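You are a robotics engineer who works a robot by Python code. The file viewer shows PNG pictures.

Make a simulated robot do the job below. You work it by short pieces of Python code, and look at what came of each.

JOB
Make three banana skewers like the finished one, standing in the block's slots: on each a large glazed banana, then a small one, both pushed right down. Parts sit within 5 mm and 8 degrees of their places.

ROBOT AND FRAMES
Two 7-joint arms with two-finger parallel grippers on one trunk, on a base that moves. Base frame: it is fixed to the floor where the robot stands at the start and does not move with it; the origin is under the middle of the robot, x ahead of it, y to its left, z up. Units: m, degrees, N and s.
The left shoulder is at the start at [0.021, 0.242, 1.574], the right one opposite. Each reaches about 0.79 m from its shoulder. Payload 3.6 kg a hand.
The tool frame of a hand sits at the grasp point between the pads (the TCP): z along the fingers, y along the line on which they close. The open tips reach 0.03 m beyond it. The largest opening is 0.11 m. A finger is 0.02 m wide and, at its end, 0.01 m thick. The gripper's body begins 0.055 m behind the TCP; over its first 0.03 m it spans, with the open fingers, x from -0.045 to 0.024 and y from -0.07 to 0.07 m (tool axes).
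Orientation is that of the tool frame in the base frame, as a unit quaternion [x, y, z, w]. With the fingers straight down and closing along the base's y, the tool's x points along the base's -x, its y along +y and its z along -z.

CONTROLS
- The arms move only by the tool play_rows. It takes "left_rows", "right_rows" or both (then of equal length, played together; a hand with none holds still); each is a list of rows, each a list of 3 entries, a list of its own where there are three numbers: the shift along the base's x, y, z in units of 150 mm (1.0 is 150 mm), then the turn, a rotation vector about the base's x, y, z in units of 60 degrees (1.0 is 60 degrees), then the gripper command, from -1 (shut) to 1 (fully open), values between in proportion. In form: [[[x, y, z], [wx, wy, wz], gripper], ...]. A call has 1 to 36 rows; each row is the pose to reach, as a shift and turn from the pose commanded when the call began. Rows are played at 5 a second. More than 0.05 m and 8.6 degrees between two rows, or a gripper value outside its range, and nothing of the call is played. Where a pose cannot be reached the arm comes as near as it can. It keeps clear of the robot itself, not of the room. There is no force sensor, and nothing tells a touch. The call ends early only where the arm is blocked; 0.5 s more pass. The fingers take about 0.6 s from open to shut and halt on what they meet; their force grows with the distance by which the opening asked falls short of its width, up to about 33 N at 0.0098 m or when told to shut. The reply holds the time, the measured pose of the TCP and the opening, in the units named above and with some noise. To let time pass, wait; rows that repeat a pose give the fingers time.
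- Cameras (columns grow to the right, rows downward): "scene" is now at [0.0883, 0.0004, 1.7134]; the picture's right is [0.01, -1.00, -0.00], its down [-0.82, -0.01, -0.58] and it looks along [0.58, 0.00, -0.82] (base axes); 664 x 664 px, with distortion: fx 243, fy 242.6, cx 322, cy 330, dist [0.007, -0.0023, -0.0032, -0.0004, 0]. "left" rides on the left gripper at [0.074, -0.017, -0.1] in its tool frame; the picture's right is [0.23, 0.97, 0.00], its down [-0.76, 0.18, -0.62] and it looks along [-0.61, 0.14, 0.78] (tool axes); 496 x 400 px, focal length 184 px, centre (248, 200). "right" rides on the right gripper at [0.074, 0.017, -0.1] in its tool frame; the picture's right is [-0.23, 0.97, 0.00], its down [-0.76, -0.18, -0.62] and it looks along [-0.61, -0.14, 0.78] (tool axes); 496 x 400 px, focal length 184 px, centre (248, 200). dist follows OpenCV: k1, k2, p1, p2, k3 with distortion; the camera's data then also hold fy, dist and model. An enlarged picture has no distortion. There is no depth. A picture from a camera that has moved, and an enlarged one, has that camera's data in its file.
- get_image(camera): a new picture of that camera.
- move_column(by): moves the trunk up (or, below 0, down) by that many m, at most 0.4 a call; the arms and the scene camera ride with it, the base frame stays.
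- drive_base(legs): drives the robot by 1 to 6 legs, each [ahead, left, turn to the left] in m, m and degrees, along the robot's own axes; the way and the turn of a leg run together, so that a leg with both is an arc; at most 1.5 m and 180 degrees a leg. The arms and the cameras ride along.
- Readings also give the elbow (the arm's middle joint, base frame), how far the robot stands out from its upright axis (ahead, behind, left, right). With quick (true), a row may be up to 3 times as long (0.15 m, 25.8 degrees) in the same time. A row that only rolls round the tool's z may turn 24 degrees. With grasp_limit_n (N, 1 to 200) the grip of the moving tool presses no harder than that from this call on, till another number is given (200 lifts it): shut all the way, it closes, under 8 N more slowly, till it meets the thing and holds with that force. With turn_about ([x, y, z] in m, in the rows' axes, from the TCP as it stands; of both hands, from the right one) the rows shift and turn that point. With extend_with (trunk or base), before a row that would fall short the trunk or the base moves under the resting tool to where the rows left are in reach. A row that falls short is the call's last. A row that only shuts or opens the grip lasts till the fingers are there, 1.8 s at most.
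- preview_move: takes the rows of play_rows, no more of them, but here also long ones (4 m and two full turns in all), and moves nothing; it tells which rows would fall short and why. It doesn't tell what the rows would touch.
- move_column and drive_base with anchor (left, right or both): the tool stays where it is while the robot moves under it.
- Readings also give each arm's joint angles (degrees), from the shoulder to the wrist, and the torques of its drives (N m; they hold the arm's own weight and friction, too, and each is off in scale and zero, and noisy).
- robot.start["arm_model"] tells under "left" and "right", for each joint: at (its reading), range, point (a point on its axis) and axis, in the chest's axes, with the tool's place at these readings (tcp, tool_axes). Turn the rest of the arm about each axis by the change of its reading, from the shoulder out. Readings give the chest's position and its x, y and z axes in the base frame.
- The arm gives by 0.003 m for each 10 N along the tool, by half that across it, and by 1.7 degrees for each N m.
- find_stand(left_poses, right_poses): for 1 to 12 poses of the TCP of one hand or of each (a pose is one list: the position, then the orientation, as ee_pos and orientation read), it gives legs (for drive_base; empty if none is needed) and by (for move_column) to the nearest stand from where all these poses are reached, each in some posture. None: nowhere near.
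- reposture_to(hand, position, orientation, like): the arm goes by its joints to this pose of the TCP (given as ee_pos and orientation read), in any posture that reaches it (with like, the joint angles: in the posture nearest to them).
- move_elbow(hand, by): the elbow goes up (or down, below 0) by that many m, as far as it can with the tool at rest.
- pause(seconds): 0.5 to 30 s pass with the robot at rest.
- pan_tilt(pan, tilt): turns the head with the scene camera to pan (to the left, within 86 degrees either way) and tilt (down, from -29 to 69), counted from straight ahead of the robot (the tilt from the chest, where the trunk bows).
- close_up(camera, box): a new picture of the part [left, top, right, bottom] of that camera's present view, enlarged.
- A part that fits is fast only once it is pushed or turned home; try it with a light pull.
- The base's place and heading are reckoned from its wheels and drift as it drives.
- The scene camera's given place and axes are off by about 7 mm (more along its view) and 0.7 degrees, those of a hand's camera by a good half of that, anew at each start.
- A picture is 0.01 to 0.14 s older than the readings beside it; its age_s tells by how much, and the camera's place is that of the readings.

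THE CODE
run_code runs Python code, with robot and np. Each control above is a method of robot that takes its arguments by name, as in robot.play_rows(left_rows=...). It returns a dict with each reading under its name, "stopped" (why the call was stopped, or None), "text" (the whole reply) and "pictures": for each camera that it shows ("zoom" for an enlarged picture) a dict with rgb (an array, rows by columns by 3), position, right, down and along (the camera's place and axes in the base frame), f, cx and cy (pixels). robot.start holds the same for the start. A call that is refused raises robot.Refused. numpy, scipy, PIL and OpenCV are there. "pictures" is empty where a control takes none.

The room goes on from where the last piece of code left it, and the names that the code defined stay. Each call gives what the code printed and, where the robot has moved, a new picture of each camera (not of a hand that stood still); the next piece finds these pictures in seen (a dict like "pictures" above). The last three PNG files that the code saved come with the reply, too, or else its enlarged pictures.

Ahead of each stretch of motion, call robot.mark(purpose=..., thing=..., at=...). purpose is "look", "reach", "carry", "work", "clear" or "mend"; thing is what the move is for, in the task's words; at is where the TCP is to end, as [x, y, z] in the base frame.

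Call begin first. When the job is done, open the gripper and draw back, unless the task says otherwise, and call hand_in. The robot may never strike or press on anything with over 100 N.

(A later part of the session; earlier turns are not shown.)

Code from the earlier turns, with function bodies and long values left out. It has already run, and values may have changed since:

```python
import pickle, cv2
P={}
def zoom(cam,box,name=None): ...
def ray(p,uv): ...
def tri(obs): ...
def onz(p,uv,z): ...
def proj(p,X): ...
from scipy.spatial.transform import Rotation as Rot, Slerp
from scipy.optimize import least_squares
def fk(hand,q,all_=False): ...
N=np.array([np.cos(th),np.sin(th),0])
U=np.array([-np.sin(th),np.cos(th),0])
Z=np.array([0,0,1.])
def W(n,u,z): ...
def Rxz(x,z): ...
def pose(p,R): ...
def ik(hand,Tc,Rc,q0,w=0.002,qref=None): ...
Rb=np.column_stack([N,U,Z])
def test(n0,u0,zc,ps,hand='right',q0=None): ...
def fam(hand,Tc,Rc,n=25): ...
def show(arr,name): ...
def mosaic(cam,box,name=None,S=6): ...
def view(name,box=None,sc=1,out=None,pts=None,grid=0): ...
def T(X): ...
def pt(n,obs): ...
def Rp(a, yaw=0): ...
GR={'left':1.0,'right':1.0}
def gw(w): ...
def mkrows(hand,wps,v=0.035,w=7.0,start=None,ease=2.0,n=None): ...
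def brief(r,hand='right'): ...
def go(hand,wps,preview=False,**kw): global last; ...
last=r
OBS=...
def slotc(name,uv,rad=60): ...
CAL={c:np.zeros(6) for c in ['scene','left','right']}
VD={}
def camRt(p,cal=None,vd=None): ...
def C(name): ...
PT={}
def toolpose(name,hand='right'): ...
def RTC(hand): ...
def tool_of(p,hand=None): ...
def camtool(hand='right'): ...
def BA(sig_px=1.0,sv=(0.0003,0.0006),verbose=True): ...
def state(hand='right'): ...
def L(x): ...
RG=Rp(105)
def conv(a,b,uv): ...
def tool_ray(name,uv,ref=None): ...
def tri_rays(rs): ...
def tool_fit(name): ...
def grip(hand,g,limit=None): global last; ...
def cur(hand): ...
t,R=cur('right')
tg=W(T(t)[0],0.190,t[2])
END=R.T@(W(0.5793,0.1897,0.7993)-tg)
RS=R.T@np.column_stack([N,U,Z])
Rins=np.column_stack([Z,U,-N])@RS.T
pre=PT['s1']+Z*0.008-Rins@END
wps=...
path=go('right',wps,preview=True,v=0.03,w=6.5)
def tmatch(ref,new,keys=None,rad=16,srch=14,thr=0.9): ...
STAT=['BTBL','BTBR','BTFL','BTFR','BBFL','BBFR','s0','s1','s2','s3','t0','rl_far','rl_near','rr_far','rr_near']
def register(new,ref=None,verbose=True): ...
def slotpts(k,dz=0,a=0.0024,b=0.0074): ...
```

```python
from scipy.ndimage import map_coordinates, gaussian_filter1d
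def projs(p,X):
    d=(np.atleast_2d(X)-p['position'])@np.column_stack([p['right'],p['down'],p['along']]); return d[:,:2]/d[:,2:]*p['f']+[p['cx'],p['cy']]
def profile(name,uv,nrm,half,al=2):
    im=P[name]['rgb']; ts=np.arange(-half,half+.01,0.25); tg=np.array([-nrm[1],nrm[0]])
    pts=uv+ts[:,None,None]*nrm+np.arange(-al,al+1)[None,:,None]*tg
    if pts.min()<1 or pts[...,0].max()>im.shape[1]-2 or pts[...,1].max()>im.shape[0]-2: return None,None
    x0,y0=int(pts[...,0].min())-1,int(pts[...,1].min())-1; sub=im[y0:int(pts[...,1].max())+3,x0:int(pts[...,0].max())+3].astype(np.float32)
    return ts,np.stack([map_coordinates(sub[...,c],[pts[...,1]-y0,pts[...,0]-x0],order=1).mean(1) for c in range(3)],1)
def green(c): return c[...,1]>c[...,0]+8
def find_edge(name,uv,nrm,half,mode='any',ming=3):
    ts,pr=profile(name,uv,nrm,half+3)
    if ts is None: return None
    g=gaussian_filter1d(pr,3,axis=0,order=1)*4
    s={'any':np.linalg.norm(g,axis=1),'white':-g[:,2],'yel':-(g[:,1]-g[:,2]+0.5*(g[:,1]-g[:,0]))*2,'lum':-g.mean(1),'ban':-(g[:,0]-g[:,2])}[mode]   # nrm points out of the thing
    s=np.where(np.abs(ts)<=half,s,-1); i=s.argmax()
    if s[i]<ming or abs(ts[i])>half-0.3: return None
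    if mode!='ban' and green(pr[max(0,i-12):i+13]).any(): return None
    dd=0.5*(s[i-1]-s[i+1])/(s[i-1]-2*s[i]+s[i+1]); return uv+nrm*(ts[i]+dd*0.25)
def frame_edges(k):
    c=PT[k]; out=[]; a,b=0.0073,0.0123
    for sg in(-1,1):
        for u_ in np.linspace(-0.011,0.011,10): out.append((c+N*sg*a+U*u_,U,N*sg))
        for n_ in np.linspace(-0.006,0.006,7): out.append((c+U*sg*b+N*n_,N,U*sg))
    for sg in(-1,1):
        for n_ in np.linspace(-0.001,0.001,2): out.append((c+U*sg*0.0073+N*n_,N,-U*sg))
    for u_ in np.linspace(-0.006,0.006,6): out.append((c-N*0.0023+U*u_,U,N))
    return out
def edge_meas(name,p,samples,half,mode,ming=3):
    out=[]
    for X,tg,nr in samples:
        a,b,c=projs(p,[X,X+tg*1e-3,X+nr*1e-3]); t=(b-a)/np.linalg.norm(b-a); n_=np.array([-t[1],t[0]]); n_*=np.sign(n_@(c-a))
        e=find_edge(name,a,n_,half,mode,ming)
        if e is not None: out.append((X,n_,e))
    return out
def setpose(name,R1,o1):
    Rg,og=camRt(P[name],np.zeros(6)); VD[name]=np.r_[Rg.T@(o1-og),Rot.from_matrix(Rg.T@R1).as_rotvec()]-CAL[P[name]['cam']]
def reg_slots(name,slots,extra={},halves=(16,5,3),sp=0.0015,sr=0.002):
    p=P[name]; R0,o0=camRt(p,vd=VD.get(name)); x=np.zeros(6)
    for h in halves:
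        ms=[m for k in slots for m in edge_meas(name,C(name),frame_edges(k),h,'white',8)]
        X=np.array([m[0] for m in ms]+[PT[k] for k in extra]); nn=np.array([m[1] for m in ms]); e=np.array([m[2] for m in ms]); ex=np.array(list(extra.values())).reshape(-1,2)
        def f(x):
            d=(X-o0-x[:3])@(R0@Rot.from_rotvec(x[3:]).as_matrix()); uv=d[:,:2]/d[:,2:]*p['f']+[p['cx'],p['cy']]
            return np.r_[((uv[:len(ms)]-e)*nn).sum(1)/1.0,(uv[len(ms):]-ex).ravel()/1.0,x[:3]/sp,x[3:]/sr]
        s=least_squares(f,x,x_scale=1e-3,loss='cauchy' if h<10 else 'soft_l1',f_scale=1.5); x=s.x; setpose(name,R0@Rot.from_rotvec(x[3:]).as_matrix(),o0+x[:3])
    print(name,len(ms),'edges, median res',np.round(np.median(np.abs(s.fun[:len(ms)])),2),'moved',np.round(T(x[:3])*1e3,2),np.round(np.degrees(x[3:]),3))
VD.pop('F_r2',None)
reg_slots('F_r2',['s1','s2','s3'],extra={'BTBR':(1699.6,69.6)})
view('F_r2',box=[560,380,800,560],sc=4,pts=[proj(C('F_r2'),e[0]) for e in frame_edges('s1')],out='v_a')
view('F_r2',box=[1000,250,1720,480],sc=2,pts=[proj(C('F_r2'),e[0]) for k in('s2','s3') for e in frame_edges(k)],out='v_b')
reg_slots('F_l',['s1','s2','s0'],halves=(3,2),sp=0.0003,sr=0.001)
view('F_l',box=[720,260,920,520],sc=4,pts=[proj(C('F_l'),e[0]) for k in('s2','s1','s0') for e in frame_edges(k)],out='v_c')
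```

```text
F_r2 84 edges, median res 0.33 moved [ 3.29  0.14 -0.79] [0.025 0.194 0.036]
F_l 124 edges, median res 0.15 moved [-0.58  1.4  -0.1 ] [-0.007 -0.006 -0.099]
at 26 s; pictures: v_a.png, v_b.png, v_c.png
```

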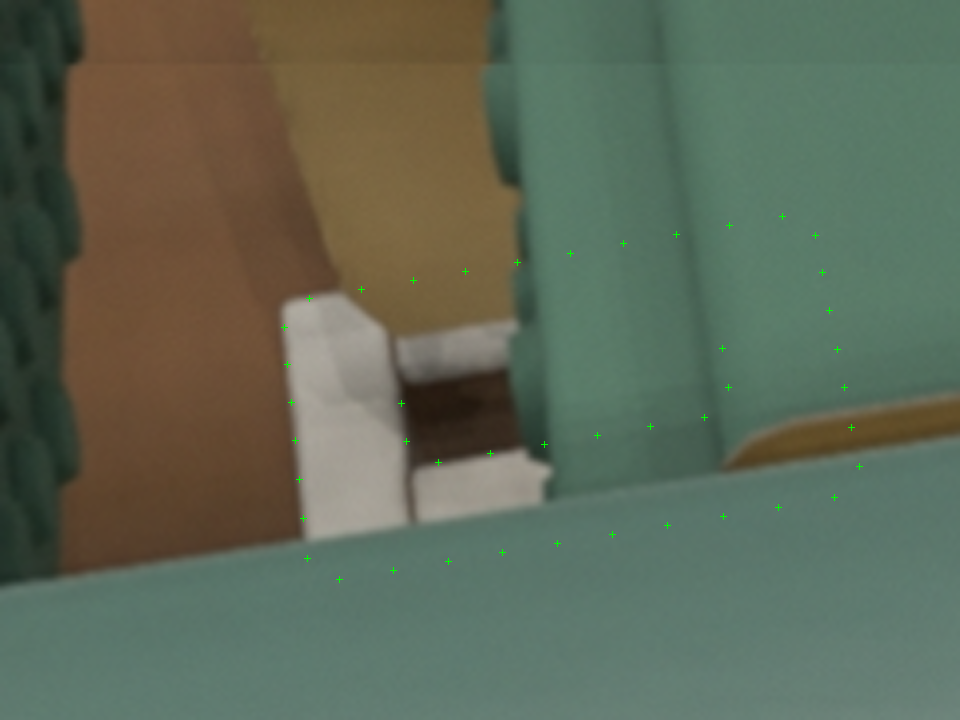

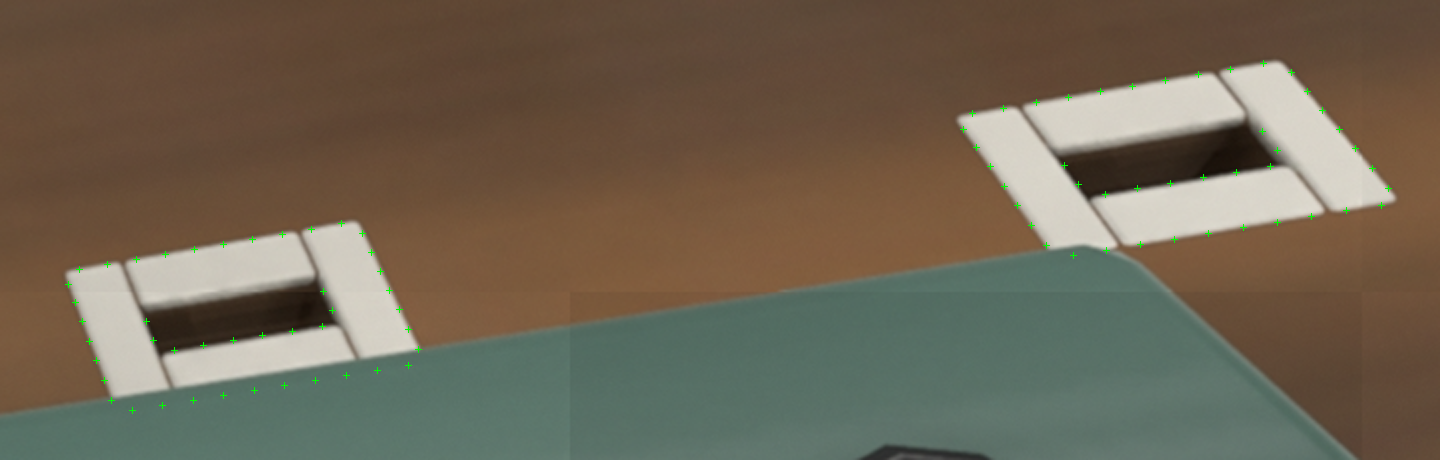

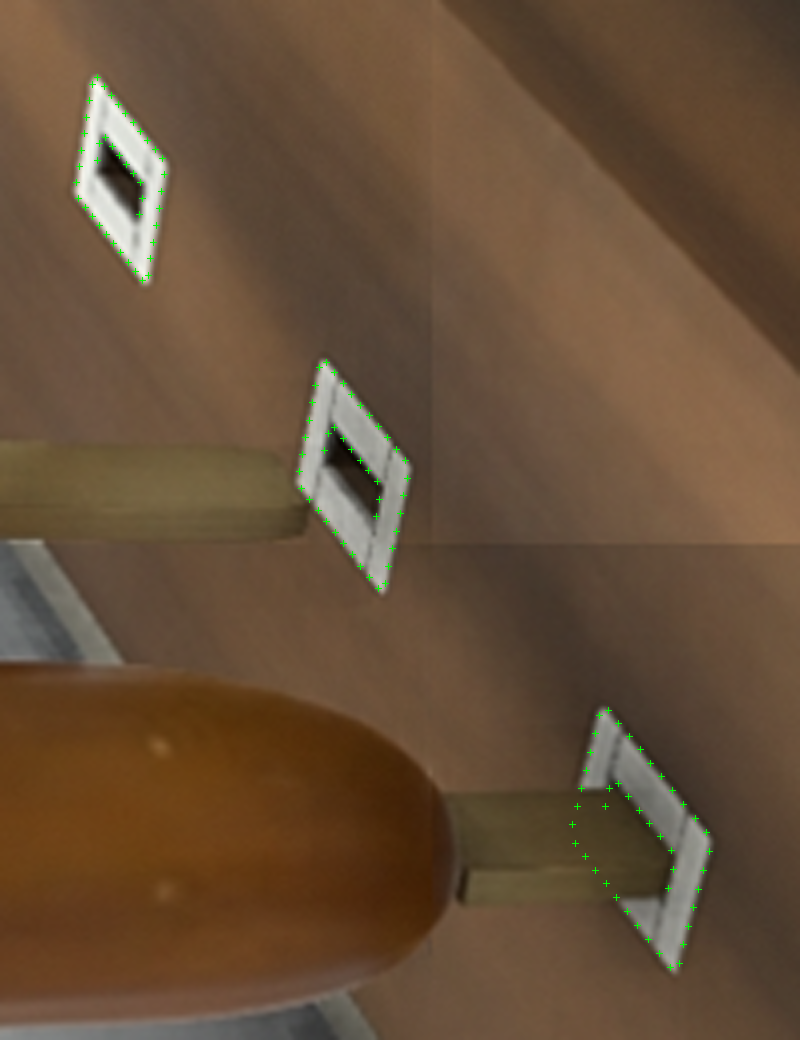

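```python
def samepose(new,ref):
    R1,o1=camRt(P[ref],vd=VD.get(ref)); setpose(new,R1,o1)
def centre_meas(name,p,X,ax,rad,half,mode='yel',ming=2):
    a,b=projs(p,[X,X+ax*1e-3]); t=(b-a)/np.linalg.norm(b-a); n_=np.array([-t[1],t[0]])
    d=X-p['position']; d/=np.linalg.norm(d); side=np.cross(ax,d); side/=np.linalg.norm(side)
    r_=rad(side) if callable(rad) else rad
    e=projs(p,[X+side*r_,X-side*r_]); w=abs((e[0]-e[1])@n_)/2
    e1=find_edge(name,a+n_*w,n_,half,mode,ming); e2=find_edge(name,a-n_*w,-n_,half,mode,ming)
    if e1 is None or e2 is None or abs(np.linalg.norm(e1-e2)-2*w)>max(2.5,0.25*w): return None
    return n_,(e1+e2)/2,np.linalg.norm(e1-e2)/(2*w)
def fit_skewer(E,Rk,vr,vl,vs,halves=(14,5,3),smin=0.004,show_=True):
    """E: handle end; Rk columns: axis(up), width (u), thickness"""
    for h in halves:
        ms=[]
        for v,hh in ((vr,h*1.6),(vl,h),(vs,h)):
            if v is None: continue
            p=C(v)
            for s_ in np.arange(0.068,0.215,0.004):
                m=centre_meas(v,p,E+Rk[:,0]*s_,Rk[:,0],0.002,hh)
                if m: ms.append((v,np.array([s_,0,0]),m[0],m[1],1.0))
            if v==vl:
                for s_ in np.arange(smin+0.002,0.048,0.002):
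                    m=centre_meas(v,p,E+Rk[:,0]*s_,Rk[:,0],lambda sd:abs(sd@Rk[:,1])*0.007+abs(sd@Rk[:,2])*0.002,hh,ming=1.2)
                    if m: ms.append((v,np.array([s_,0,0]),m[0],m[1],0.5))
            if v==vr:
                loc=[(np.array([s_,0.007,0.002]),Rk[:,0],Rk[:,1]) for s_ in np.arange(smin+0.002,0.045,0.002)]
                for l_,tg_,nr in loc:
                    for X,n_,e in edge_meas(v,p,[(E+Rk@l_,tg_,nr)],hh,'yel',1.2): ms.append((v,l_,n_,e,1.0))
                if smin<0.005:
                    for l_ in [np.array([0,y,0.0018]) for y in np.arange(-0.001,0.0046,0.001)]:
                        for X,n_,e in edge_meas(v,p,[(E+Rk@l_,Rk[:,1],-Rk[:,0])],hh,'yel',1.2): ms.append((v,l_,n_,e,1.5))
        tips=[]
        for v in (vl,vs):
            if v is None: continue
            p=C(v); a,b=projs(p,[E+Rk[:,0]*0.235,E+Rk[:,0]*0.236]); t=(b-a)/np.linalg.norm(b-a)
            if h<=5:
                e=find_edge(v,a,t,10,'yel',0.8)
                if e is not None: ms.append((v,np.array([0.235,0,0]),t,e,2.0)); tips.append(v)
        ps={v:C(v) for v in {m[0] for m in ms}}
        def f(x):
            R_=Rk@Rot.from_rotvec([0,x[3],x[4]]).as_matrix()
            return np.r_[[(projs(ps[v],E+x[:3]+R_@l_)[0]-e)@n_/sg for v,l_,n_,e,sg in ms],x[:3]/0.005,x[3:]/0.05]
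        s=least_squares(f,np.zeros(5),x_scale=1e-3,loss='cauchy' if h<10 else 'soft_l1'); E=E+s.x[:3]; Rk=Rk@Rot.from_rotvec([0,s.x[3],s.x[4]]).as_matrix()
    for v in ps:
        for nm,sel in (('shaft',lambda l:0.06<l[0]<0.23),('handle',lambda l:0<l[0]<0.06),('end',lambda l:l[0]==0),('tip',lambda l:l[0]>0.23)):
            rr=[s.fun[i]*m[4] for i,m in enumerate(ms) if m[0]==v and sel(m[1])]
            if rr and show_: print('  ',v,nm,len(rr),'med',np.round(np.median(rr),2),'mad',np.round(np.median(np.abs(rr-np.median(rr))),2))
    print('end',T(E),'tilt n,u deg',np.round(np.degrees(T(Rk[:,0])[:2]),2),'yaw',np.round(np.degrees(-T(Rk[:,1])[0]),2))
    return E,Rk
def outline(E,Rk): return [E+Rk@np.array(l) for l in [(s_,y,z) for s_,yy in((0,.0055),(0.004,.007),(.02,.007),(.04,.007),(.061,.007)) for y in(-yy,yy) for z in(-.002,.002)]+[(s_,0,0) for s_ in np.linspace(.07,.235,12)]]
mosaic('right',[185,0,295,230],'F_r3'); samepose('F_r3','F_r2')
t,R=tool_fit('F_r3'); print('tool',T(t))
E,Rk=fit_skewer(t+R@END,R@RS,'F_r3','F_l','F_s')
print('offset mm',T(E-PT['s1'])*1e3)
view('F_l',box=[660,335,840,420],sc=7,pts=projs(C('F_l'),outline(E,Rk)),out='v_a')
view('F_r3',box=[300,950,560,1380],sc=2.4,pts=projs(C('F_r3'),outline(E,Rk)),out='v_b')
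view('F_s',box=[280,40,460,530],sc=2,pts=projs(C('F_s'),outline(E,Rk)),out='v_c')
```

```text
tool [0.7597 0.4368 0.911 ]
   F_r3 shaft 23 med -0.09 mad 0.19
   F_r3 handle 20 med 0.09 mad 0.27
   F_r3 end 4 med -0.24 mad 0.13
   F_s shaft 37 med 1.19 mad 0.1
   F_s tip 1 med -0.39 mad 0.0
   F_l shaft 31 med -0.18 mad 0.1
   F_l handle 21 med -0.07 mad 0.09
   F_l tip 1 med -1.47 mad 0.0
end [0.7811 0.4365 0.8419] tilt n,u deg [ 0.19 -0.1 ] yaw -0.47
offset mm [1.7556 0.8819 7.4403]
at 26 s; pictures: v_a.png, v_b.png, v_c.png
```

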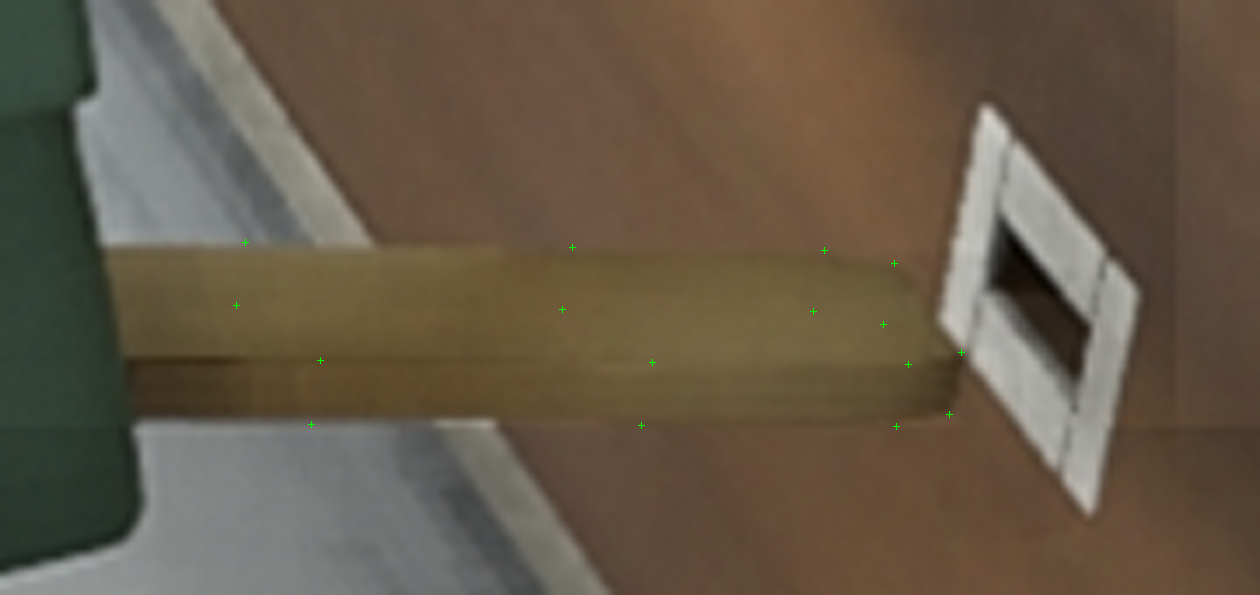

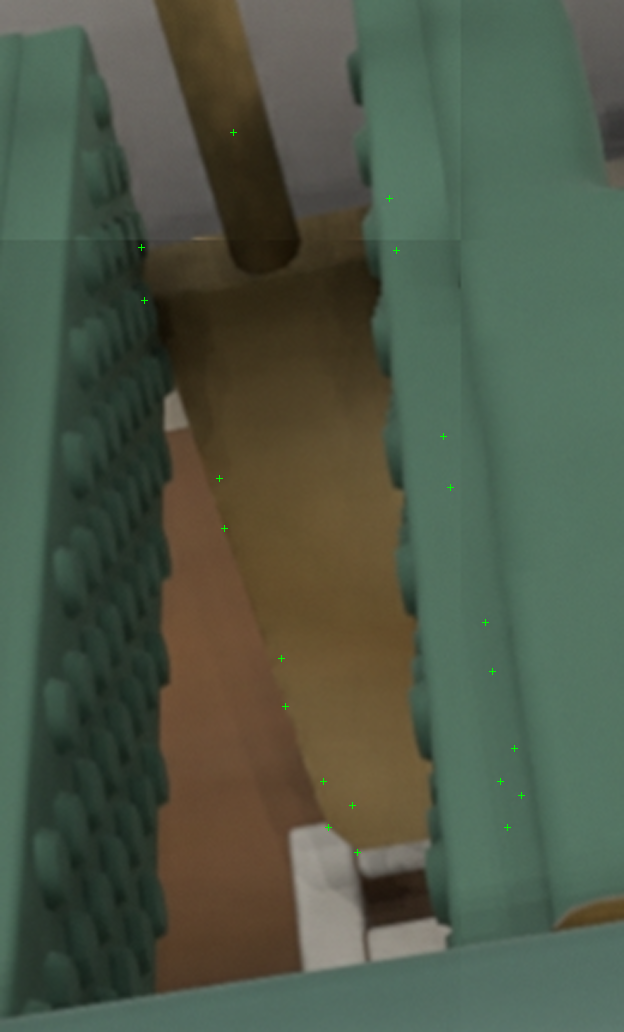

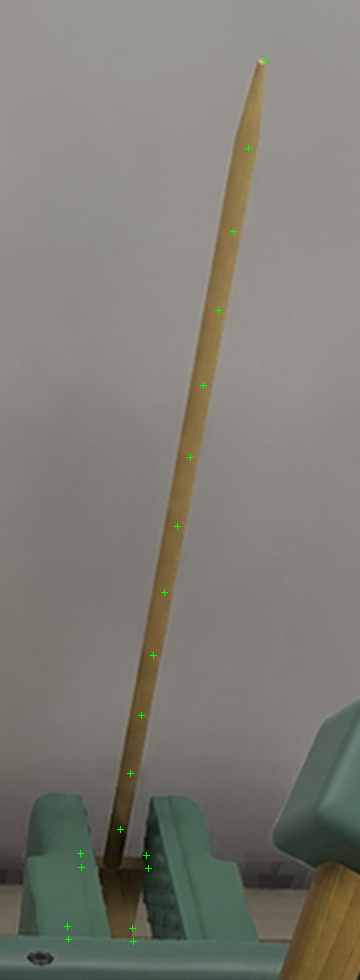

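```python
RK0=np.column_stack([Z,U,-N])
def nudge(E,Rk,Et,Rt=RK0,n=3,gain_rot=1.0,tool=None,g=None,**kw):
    """move the right hand so that the held thing goes from (E,Rk) to (Et,Rt)"""
    global last
    t=tool; rv=Rot.from_matrix(Rt@Rk.T).as_rotvec()*gain_rot; rows=[]
    for k in range(1,n+1):
        a=(1-np.cos(np.pi*k/n))/2 if n>2 else k/n; D=Rot.from_rotvec(rv*a)
        p=E+(Et-E)*a+D.apply(t-E); rows.append([L((p-t)/0.15),L(np.degrees(rv*a)/60),GR['right'] if g is None else g])
    r=robot.play_rows(right_rows=rows,**kw); last=r; brief(r); return r
END1,RS1=R.T@(E-t),R.T@Rk; print(END1)
def look_skewer(tag,slot,E0,Rk0,slots_r,slots_l,smin=0.004,scene=False):
    mosaic('right',[185,40,460,235],tag+'_r'); mosaic('left',[100,105,290,200],tag+'_l')
    register(tag+'_l',verbose=False); reg_slots(tag+'_l',slots_l,halves=(3,2),sp=0.0003,sr=0.001)
    if scene: mosaic('scene',[305,200,440,330],tag+'_s'); register(tag+'_s',verbose=False)
    R1,o1=camRt(P[tag+'_r']); setpose(tag+'_r',R1,o1+DR); reg_slots(tag+'_r',slots_r)
    t,R=tool_fit(tag+'_r'); print('tool',T(t))
    E,Rk=fit_skewer(t+R@E0,R@Rk0,tag+'_r',tag+'_l',tag+'_s' if scene else None,smin=smin,halves=(8,4,3))
    print('offset mm',T(E-PT[slot])*1e3,'in hand',R.T@(E-t))
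    c=proj(C(tag+'_l'),PT[slot]); view(tag+'_l',box=[c[0]-110,c[1]-40,c[0]+30,c[1]+40],sc=7,pts=projs(C(tag+'_l'),outline(E,Rk)),out='v_a')
    c=proj(C(tag+'_r'),PT[slot]); view(tag+'_r',box=[c[0]-100,c[1]-110,c[0]+60,c[1]+50],sc=5,pts=np.r_[projs(C(tag+'_r'),outline(E,Rk)),projs(C(tag+'_r'),slotpts(slot,a=.0023,b=.0073))],out='v_b')
    return t,R,E,Rk
DR=W(0.0028,0,-0.0008)
robot.mark(purpose="carry",thing="first skewer",at=L(pre-Z*0.048))
nudge(E,Rk,PT['s1']+Z*0.0018,tool=t,n=3,gain_rot=0.8)
t,R,E,Rk=look_skewer('G','s1',END1,RS1,['s1','s2','s3'],['s0','s1','s2'])
```

```text
[-0.0609  0.0002  0.0391]
t 27.4 stopped None tcp [0.755  0.4364 0.9054] x [ 0.259  -0.002   0.9659] z [ 0.9659  0.004  -0.259 ] w 0.0133 q [51.1, 25.7, -74.3, 98.1, -3.6, -80.2, -71.5] tau [14.87, 0.14, 5.3, 5.6, -0.9, -0.52, -0.05] chest [0.2123 0.5267 1.194 ]
G_l 119 edges, median res 0.17 moved [-0.13  0.45 -0.36] [-0.021  0.027 -0.08 ]
G_r 105 edges, median res 0.22 moved [-0.    0.56 -0.42] [0.025 0.129 0.152]
tool [0.7575 0.4355 0.9051]
   G_r shaft 20 med 0.09 mad 0.23
   G_r handle 20 med 0.07 mad 0.13
   G_r end 4 med -0.27 mad 0.06
   G_l shaft 34 med 0.0 mad 0.06
   G_l handle 21 med 0.04 mad 0.14
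   G_l tip 1 med -1.56 mad 0.0
end [0.7796 0.4354 0.8356] tilt n,u deg [-0.31 -0.14] yaw 0.02
offset mm [ 0.3305 -0.1637  1.1353] in hand [-0.0614  0.0002  0.0394]
at 27 s; pictures: scene, right, v_a.png, v_b.png
```

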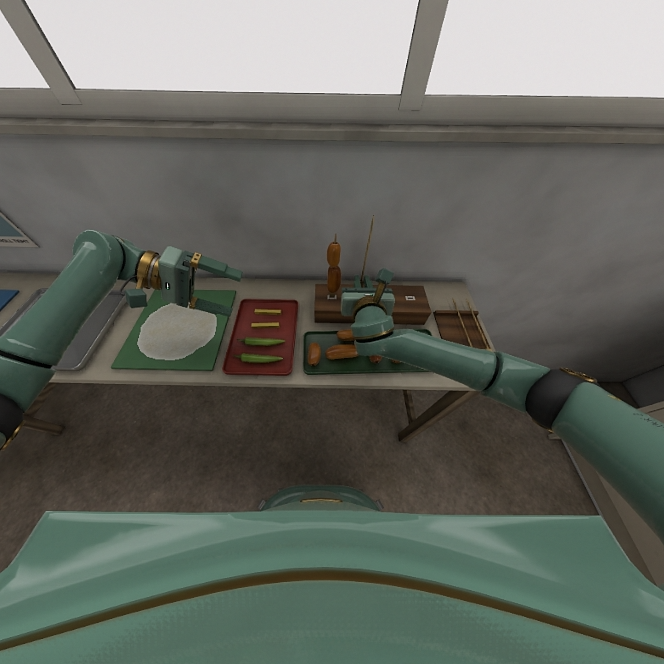

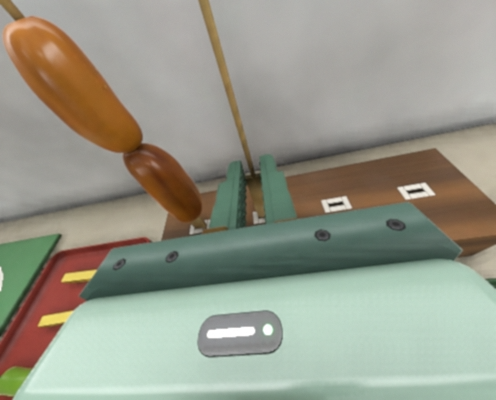

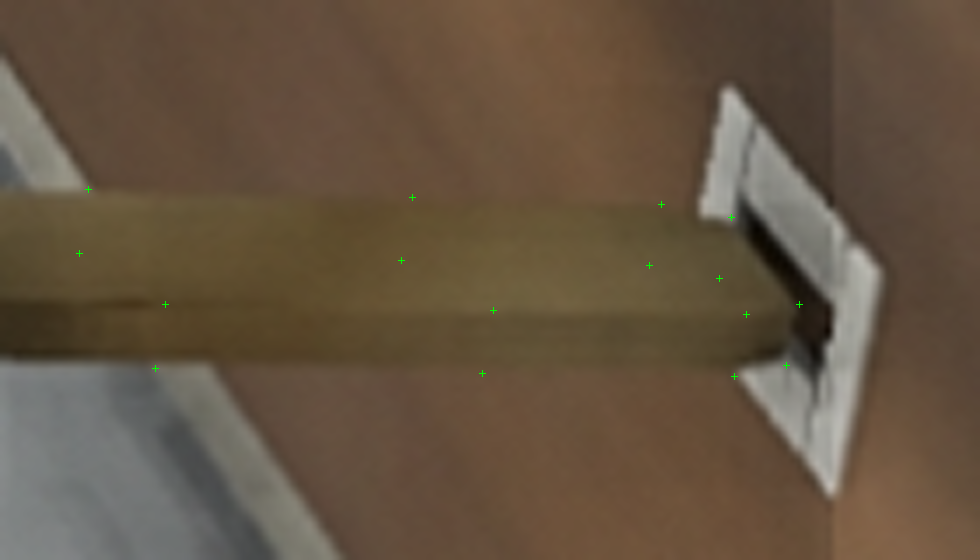

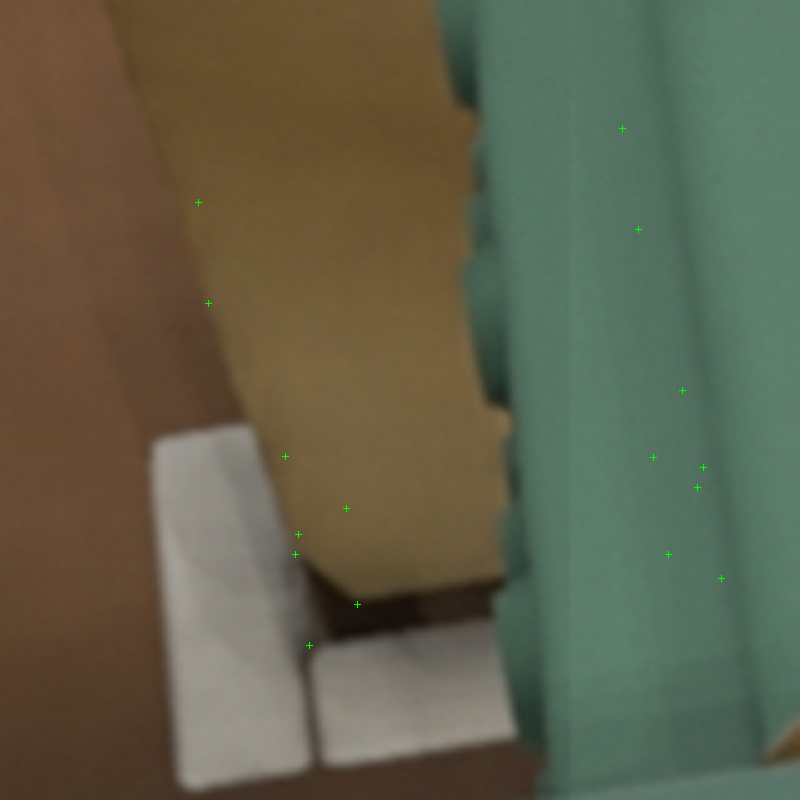

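```python
robot.mark(purpose="work",thing="first skewer into its slot",at=L(pre-Z*0.048))
nudge(E,Rk,PT['s1']-Z*0.007,tool=t,n=4,gain_rot=0.4)
t,R,E,Rk=look_skewer('H','s1',END1,RS1,['s1','s2','s3'],['s0','s1','s2'],smin=0.012)
# depth of the finished skewer
print(T(PT['t0'])[2]-0.235-T(PT['s0'])[2])
```

```text
t 28.7 stopped None tcp [0.7547 0.4351 0.8985] x [ 0.259  -0.002   0.9659] z [ 0.9659  0.004  -0.259 ] w 0.0133 q [50.7, 25.4, -74.8, 96.8, -4.9, -79.3, -70.7] tau [15.55, 0.65, 5.35, 5.47, -0.78, -0.46, -0.11] chest [0.2123 0.5267 1.194 ]
H_l 116 edges, median res 0.18 moved [-0.5   1.24 -0.11] [-0.008 -0.004 -0.067]
H_r 104 edges, median res 0.24 moved [-1.84  1.15  0.16] [0.028 0.216 0.108]
tool [0.7574 0.4358 0.8963]
   H_l shaft 34 med -0.04 mad 0.08
   H_l handle 16 med -0.05 mad 0.14
   H_l tip 1 med 0.0 mad 0.0
   H_r shaft 20 med 0.06 mad 0.19
   H_r handle 16 med 0.13 mad 0.25
end [0.7796 0.4356 0.8277] tilt n,u deg [-0.42 -0.1 ] yaw 0.01
offset mm [ 0.336  -0.0027 -6.7621] in hand [-0.0605  0.0002  0.0393]
-0.039927575577547114
at 29 s; pictures: scene, right, v_a.png, v_b.png
```

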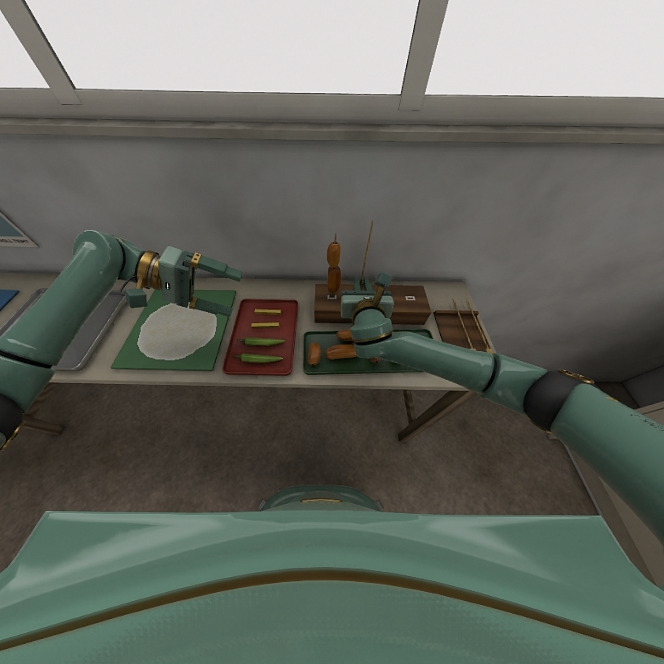

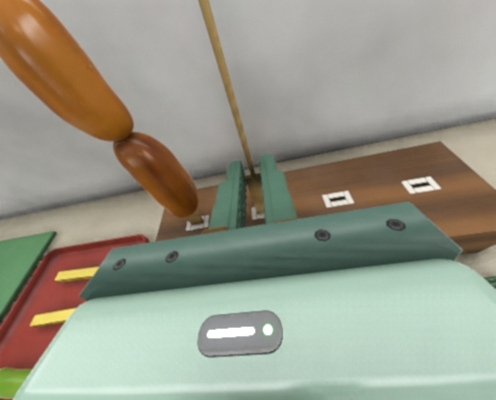

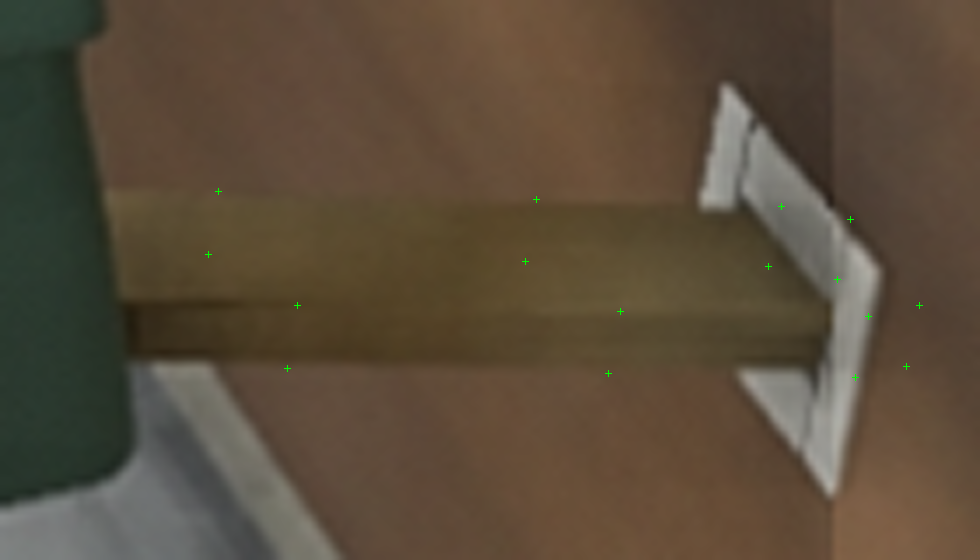

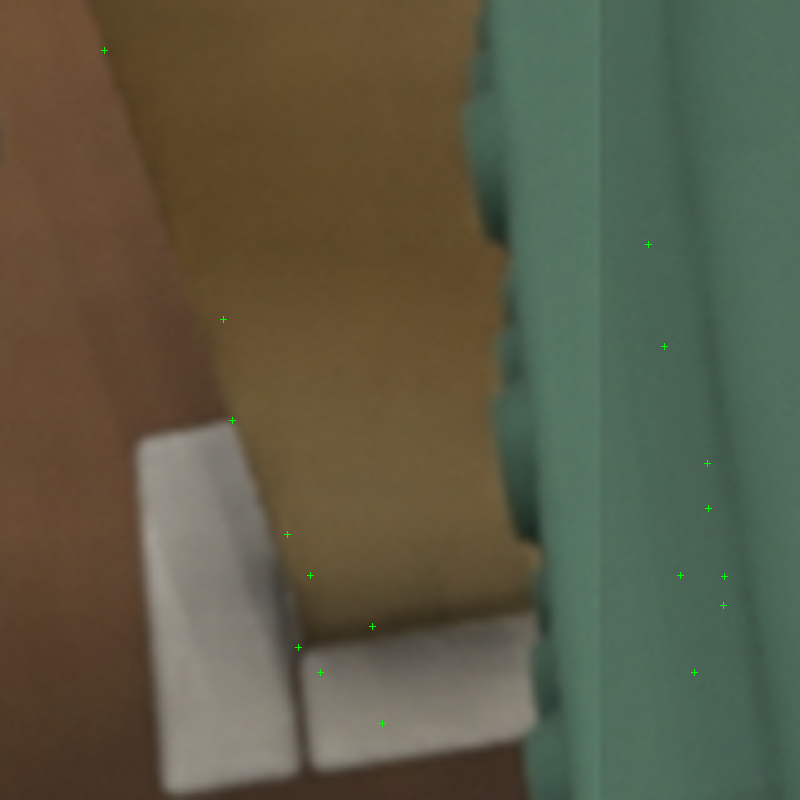

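```python
nudge(E,Rk,PT['s1']-Z*0.0408,tool=t,n=7,gain_rot=0.5)
t,R,E,Rk=look_skewer('I','s1',END1,RS1,['s2','s3'],['s0','s1','s2'],smin=0.044,scene=True)
view('I_l')
```

```text
t 30.3 stopped None tcp [0.7549 0.4353 0.8652] x [0.2671 0.0065 0.9636] z [ 0.9637  0.0012 -0.2671] w 0.0133 q [49.2, 23.9, -76.5, 91.4, -9.2, -76.2, -68.1] tau [14.38, 0.34, 4.65, 4.98, -0.8, -0.27, -0.03] chest [0.212  0.5267 1.194 ]
I_l 73 edges, median res 0.24 moved [-0.06  0.24 -0.35] [-0.03   0.038 -0.049]
I_r 82 edges, median res 0.3 moved [-0.8   1.06  1.3 ] [0.035 0.054 0.06 ]
tool [0.7569 0.4365 0.8641]
   I_r shaft 19 med -0.1 mad 0.31
   I_s shaft 35 med 0.45 mad 0.15
   I_s tip 1 med -0.99 mad 0.0
   I_l shaft 34 med -0.11 mad 0.05
   I_l tip 1 med 0.67 mad 0.0
end [0.7798 0.4359 0.7945] tilt n,u deg [-0.72  0.34] yaw 0.07
offset mm [  0.5303   0.2625 -39.9585] in hand [-0.0609  0.0002  0.0407]
at 30 s; pictures: scene, right, v_a.png, v_b.png, v_I_l.png
```

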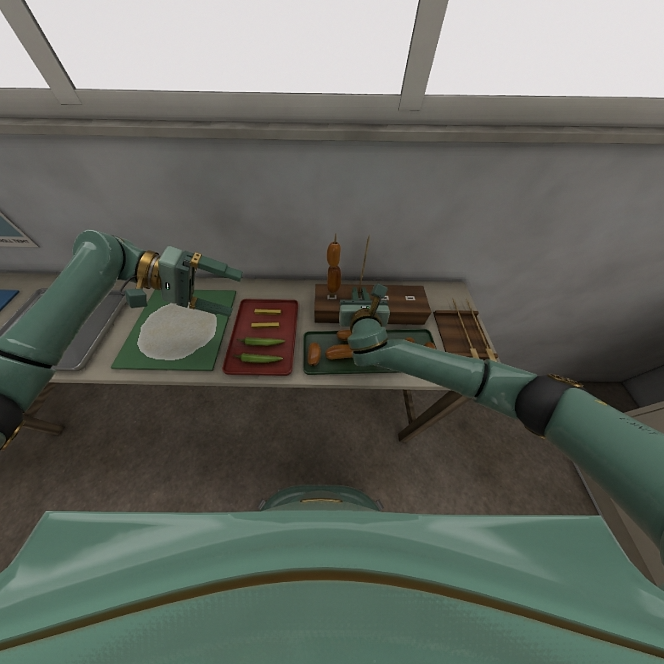

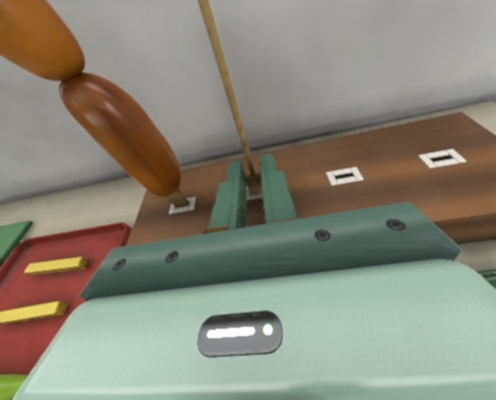

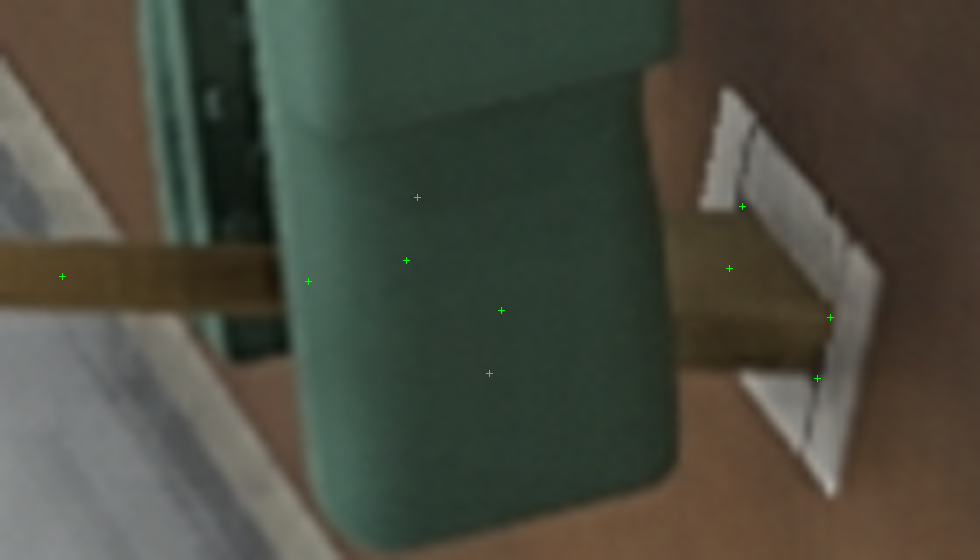

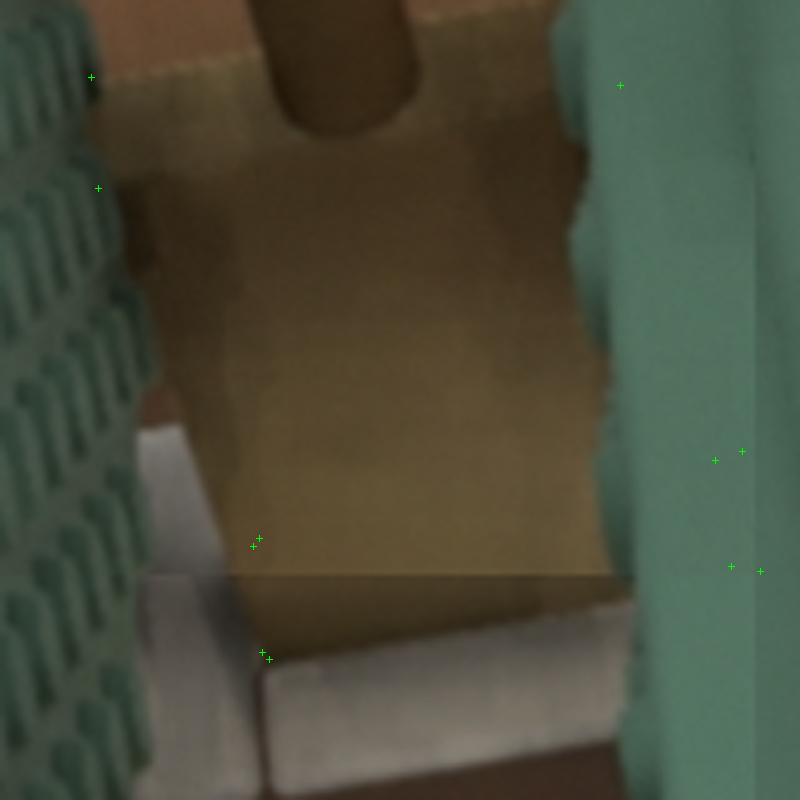

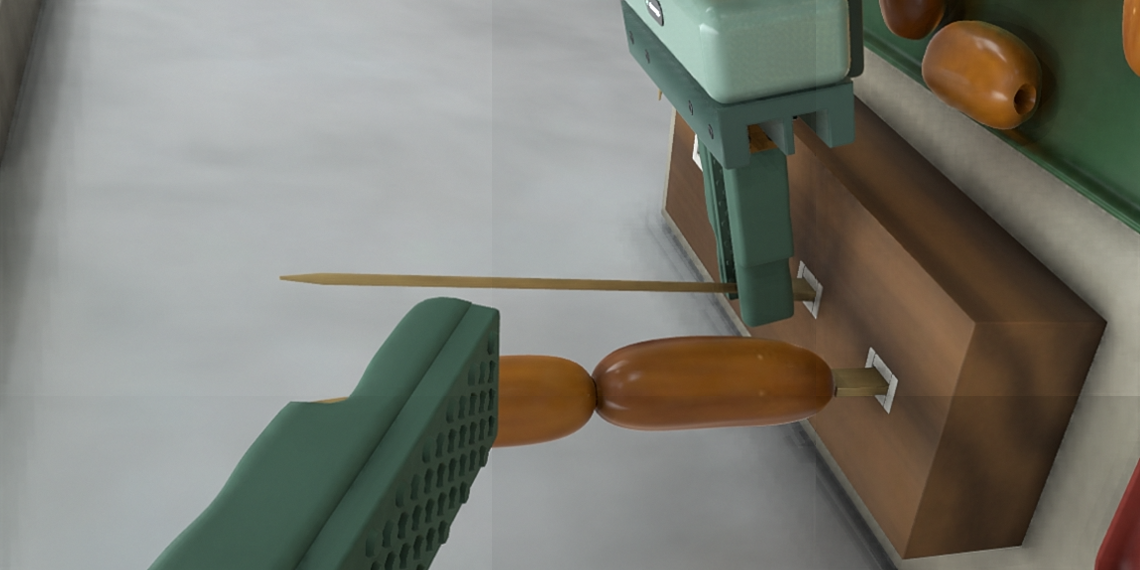

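```python
def boxpts(lo,hi,st=0.006):
    ax=[np.linspace(l,h,max(2,int(np.ceil((h-l)/st))+1)) for l,h in zip(lo,hi)]; g=np.stack(np.meshgrid(*ax,indexing='ij'),-1).reshape(-1,3)
    return g[(np.isclose(g,lo)|np.isclose(g,hi)).any(1)]
def handpts(w):
    F=[];Bd=[]
    for s in(-1,1):
        for z0,z1,th_ in((0.008,0.029,0.0105),(-0.055,0.008,0.017)):
            a,b=sorted([s*w/2,s*(w/2+th_)]); F.append(boxpts([-0.0105,a,z0],[0.011,b,z1],0.004))
    yb=max(0.058,w/2+0.017)
    Bd.append(boxpts([-0.027,-yb,-0.105],[0.027,yb,-0.055])); Bd.append(boxpts([-0.046,-0.02,-0.10],[-0.024,0.02,-0.058]))
    Bd.append(boxpts([0.062,-0.004,-0.132],[0.104,0.042,-0.088]))
    an=np.linspace(0,2*np.pi,30)
    for z,r_ in((-0.11,0.04),(-0.125,0.043),(-0.14,0.048),(-0.16,0.055),(-0.19,0.06),(-0.22,0.055)): Bd.append(np.c_[r_*np.cos(an),r_*np.sin(an),np.full(30,z)])
    return np.vstack(F),np.vstack(Bd)
def sd_box(X,lo,hi):
    q=np.maximum(np.array(lo)-X,X-np.array(hi)); return np.linalg.norm(np.maximum(q,0),axis=1)+np.minimum(q.max(1),0)
def sd_cap(X,a,b,r_):
    a=np.array(a);b=np.array(b); h=np.clip((X-a)@(b-a)/((b-a)@(b-a)),0,1); return np.linalg.norm(X-a-h[:,None]*(b-a),axis=1)-r_
OB={'table':('b',(0.545,0.075,0.7),(0.93,2,0.780)),'wall':('b',(0.91,-1,0),(1.2,2,2)),'block':('b',(0.7295,0.245,0.78),(0.829,0.555,0.8345)),
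 'rest':('b',(0.615,0.088,0.78),(0.785,0.212,0.785)),'rail':('b',(0.6195,0.0895,0.78),(0.6287,0.2095,0.7971)),
 'fin':('c',(0.781,0.508,0.87),(0.782,0.508,1.015),0.018),'sk1':('c',(0.779,0.4356,0.83),(0.778,0.4356,1.03),0.003),
 'lefthand':('b',(0.56,0.685,0.89),(0.71,1.0,1.06)),
 'S1':('c',(0.603,0.558,0.797),(0.64,0.556,0.797),0.016),'L1':('c',(0.62,0.51,0.798),(0.63,0.455,0.798),0.018),'S2':('c',(0.68,0.485,0.797),(0.68,0.45,0.797),0.016),
 'L2':('c',(0.615,0.40,0.798),(0.67,0.405,0.798),0.018),'L3':('c',(0.615,0.35,0.798),(0.655,0.312,0.798),0.018),'S3':('c',(0.605,0.258,0.797),(0.642,0.26,0.797),0.016)}
def clearance(path,ws,skip=(),held=None,thr=0.02):
    worst={}
    for i,(p,R_) in enumerate(path):
        w=ws[i] if hasattr(ws,'__len__') else ws; F,Bd=handpts(w)
        for nm,X in (('fing',F),('body',Bd),('held',held)):
            if X is None: continue
            Xw=(p+X@R_.T)@Rb
            for k,o in OB.items():
                if k in skip: continue
                d=(sd_box(Xw,o[1],o[2]) if o[0]=='b' else sd_cap(Xw,*o[1:])).min()
                if d<worst.get((nm,k),(9,))[0]: worst[(nm,k)]=(round(float(d),4),i)
    print('clearance:',{f'{a}-{b}':v for (a,b),v in worst.items() if v[0]<thr})
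def plan(wps,skip=(),held=None,hand='right',**kw):
    rows,path=mkrows(hand,wps,**kw); clearance(path,[(r_[2]+1)*0.055 if r_[2]>-1 else last[hand+'_grip_width'] for r_ in rows],skip,held)
    r=robot.preview_move(**{hand+'_rows':rows}); print(len(rows),'rows:',r['text']); return path
t,R=cur('right'); G2=W(0.6473,0.1499,0.8208); g30=gw(0.030)
GR['right']=g30
wps=[(t-R[:,2]*0.035+Z*0.004,R,g30),(W(0.675,0.36,0.915),Rp(45),g30),(W(0.645,0.21,0.90),Rp(95),g30),(G2+Z*0.018,RG,g30)]
path=plan(wps,v=0.035,w=7)
```

```text
clearance: {'fing-block': (0.0148, 0), 'fing-rail': (0.0161, 16), 'fing-sk1': (0.012, 0)}
17 rows: every row is in reach
at 30 s; pictures: scene
```

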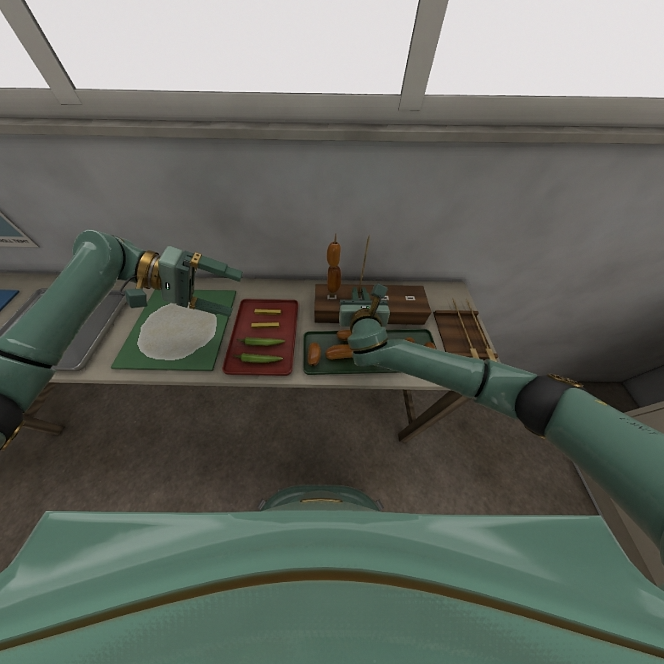

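```python
robot.mark(purpose="clear",thing="first skewer",at=L(wps[0][0]))
grip('right',g30)
robot.mark(purpose="reach",thing="second skewer",at=L(G2))
go('right',wps,v=0.035,w=7,start=(t,R)); state()
def reg_generic(name,samples,cents=(),halves=(16,6,3),sp=0.0015,sr=0.002):
    p=P[name]; R0,o0=camRt(p,vd=VD.get(name)); x=np.zeros(6)
    for h in halves:
        ms=[m for smp,mode,mg in samples for m in edge_meas(name,C(name),smp,h,mode,mg)]
        for X,ax,r_ in cents:
            m=centre_meas(name,C(name),X,ax,r_,h)
            if m: ms.append((X,m[0],m[1]))
        X=np.array([m[0] for m in ms]); nn=np.array([m[1] for m in ms]); e=np.array([m[2] for m in ms])
        def f(x):
            d=(X-o0-x[:3])@(R0@Rot.from_rotvec(x[3:]).as_matrix()); uv=d[:,:2]/d[:,2:]*p['f']+[p['cx'],p['cy']]
            return np.r_[((uv-e)*nn).sum(1),x[:3]/sp,x[3:]/sr]
        s=least_squares(f,x,x_scale=1e-3,loss='cauchy' if h<10 else 'soft_l1',f_scale=1.5); x=s.x; setpose(name,R0@Rot.from_rotvec(x[3:]).as_matrix(),o0+x[:3])
    print(name,len(ms),'edges, median res',np.round(np.median(np.abs(s.fun[:len(ms)])),2),'moved',np.round(T(x[:3])*1e3,2),np.round(np.degrees(x[3:]),3))
    return X
def reg_rest(name,ks):
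    cents=[];yel=[];dark=[]
    for k in ks:
        sh=(PT[f'h{k}L']+PT[f'h{k}R'])/2-Z*0.002; tp=PT[f't{k}']; ax=(tp-sh)/np.linalg.norm(tp-sh)
        cents+=[(sh+ax*s_,ax,0.002) for s_ in np.arange(0.008,0.08,0.006)]
        cents+=[(sh-N*s_,N,lambda sd:abs(sd@U)*0.007+abs(sd@Z)*0.002) for s_ in np.arange(0.003,0.05,0.004)]
        yel+=[(PT[f'h{k}e']+U*y,U,-N) for y in(-.003,0,.003)]+[(sh-Z*0.002+U*y,U,N) for y in(-.005,-.004,.004,.005)]
    dark=[(PT['rl_near']+(PT['rr_near']-PT['rl_near'])*a,U,N) for a in np.linspace(0.03,0.97,25)]
    dark+=[(PT['rl_near']+N*a,N,-U) for a in (0.002,0.004,0.007)]+[(PT['rr_near']+N*a,N,U) for a in (0.002,0.004,0.007)]
    X=reg_generic(name,[(yel,'yel',1.2),(dark,'white',8)],cents)
    view(name,pts=projs(C(name),X),out='v_a')
mosaic('right',[150,60,340,225],'J_r'); reg_rest('J_r',[2,3]); t,R=tool_fit('J_r'); print(T(t),T(R[:,2]))
```

```text
t 30.9 stopped None tcp [0.7562 0.4368 0.8639] x [0.2671 0.0065 0.9636] z [ 0.9637  0.0012 -0.2671] w 0.0301 q [49.2, 23.8, -76.5, 91.2, -9.2, -76.1, -68.0] tau [15.55, 0.9, 4.71, 6.0, -0.77, -0.44, -0.16] chest [0.2122 0.5268 1.194 ]
t 34.9 stopped None tcp [0.6457 0.152  0.8374] x [ 0.9656 -0.     -0.2602] z [-0.2602 -0.0021 -0.9656] w 0.0301 q [58.5, 48.6, -57.6, 76.0, 113.5, -122.3, -115.6] tau [15.73, 5.05, 5.63, 3.28, -0.09, -0.05, -0.01] chest [0.2122 0.5265 1.1938]
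cam-tool [0.6473 0.1496 0.8386] x [ 0.9654 -0.0026 -0.2607] y [-0.0027 -1.     -0.0002] z [-0.2607  0.0009 -0.9654]
J_r 63 edges, median res 0.28 moved [-1.03  1.63 -2.06] [ 0.064  0.031 -0.012]
[0.6463 0.1511 0.8364] [-0.2597  0.0004 -0.9657]
at 35 s; pictures: scene, right, v_a.png
```

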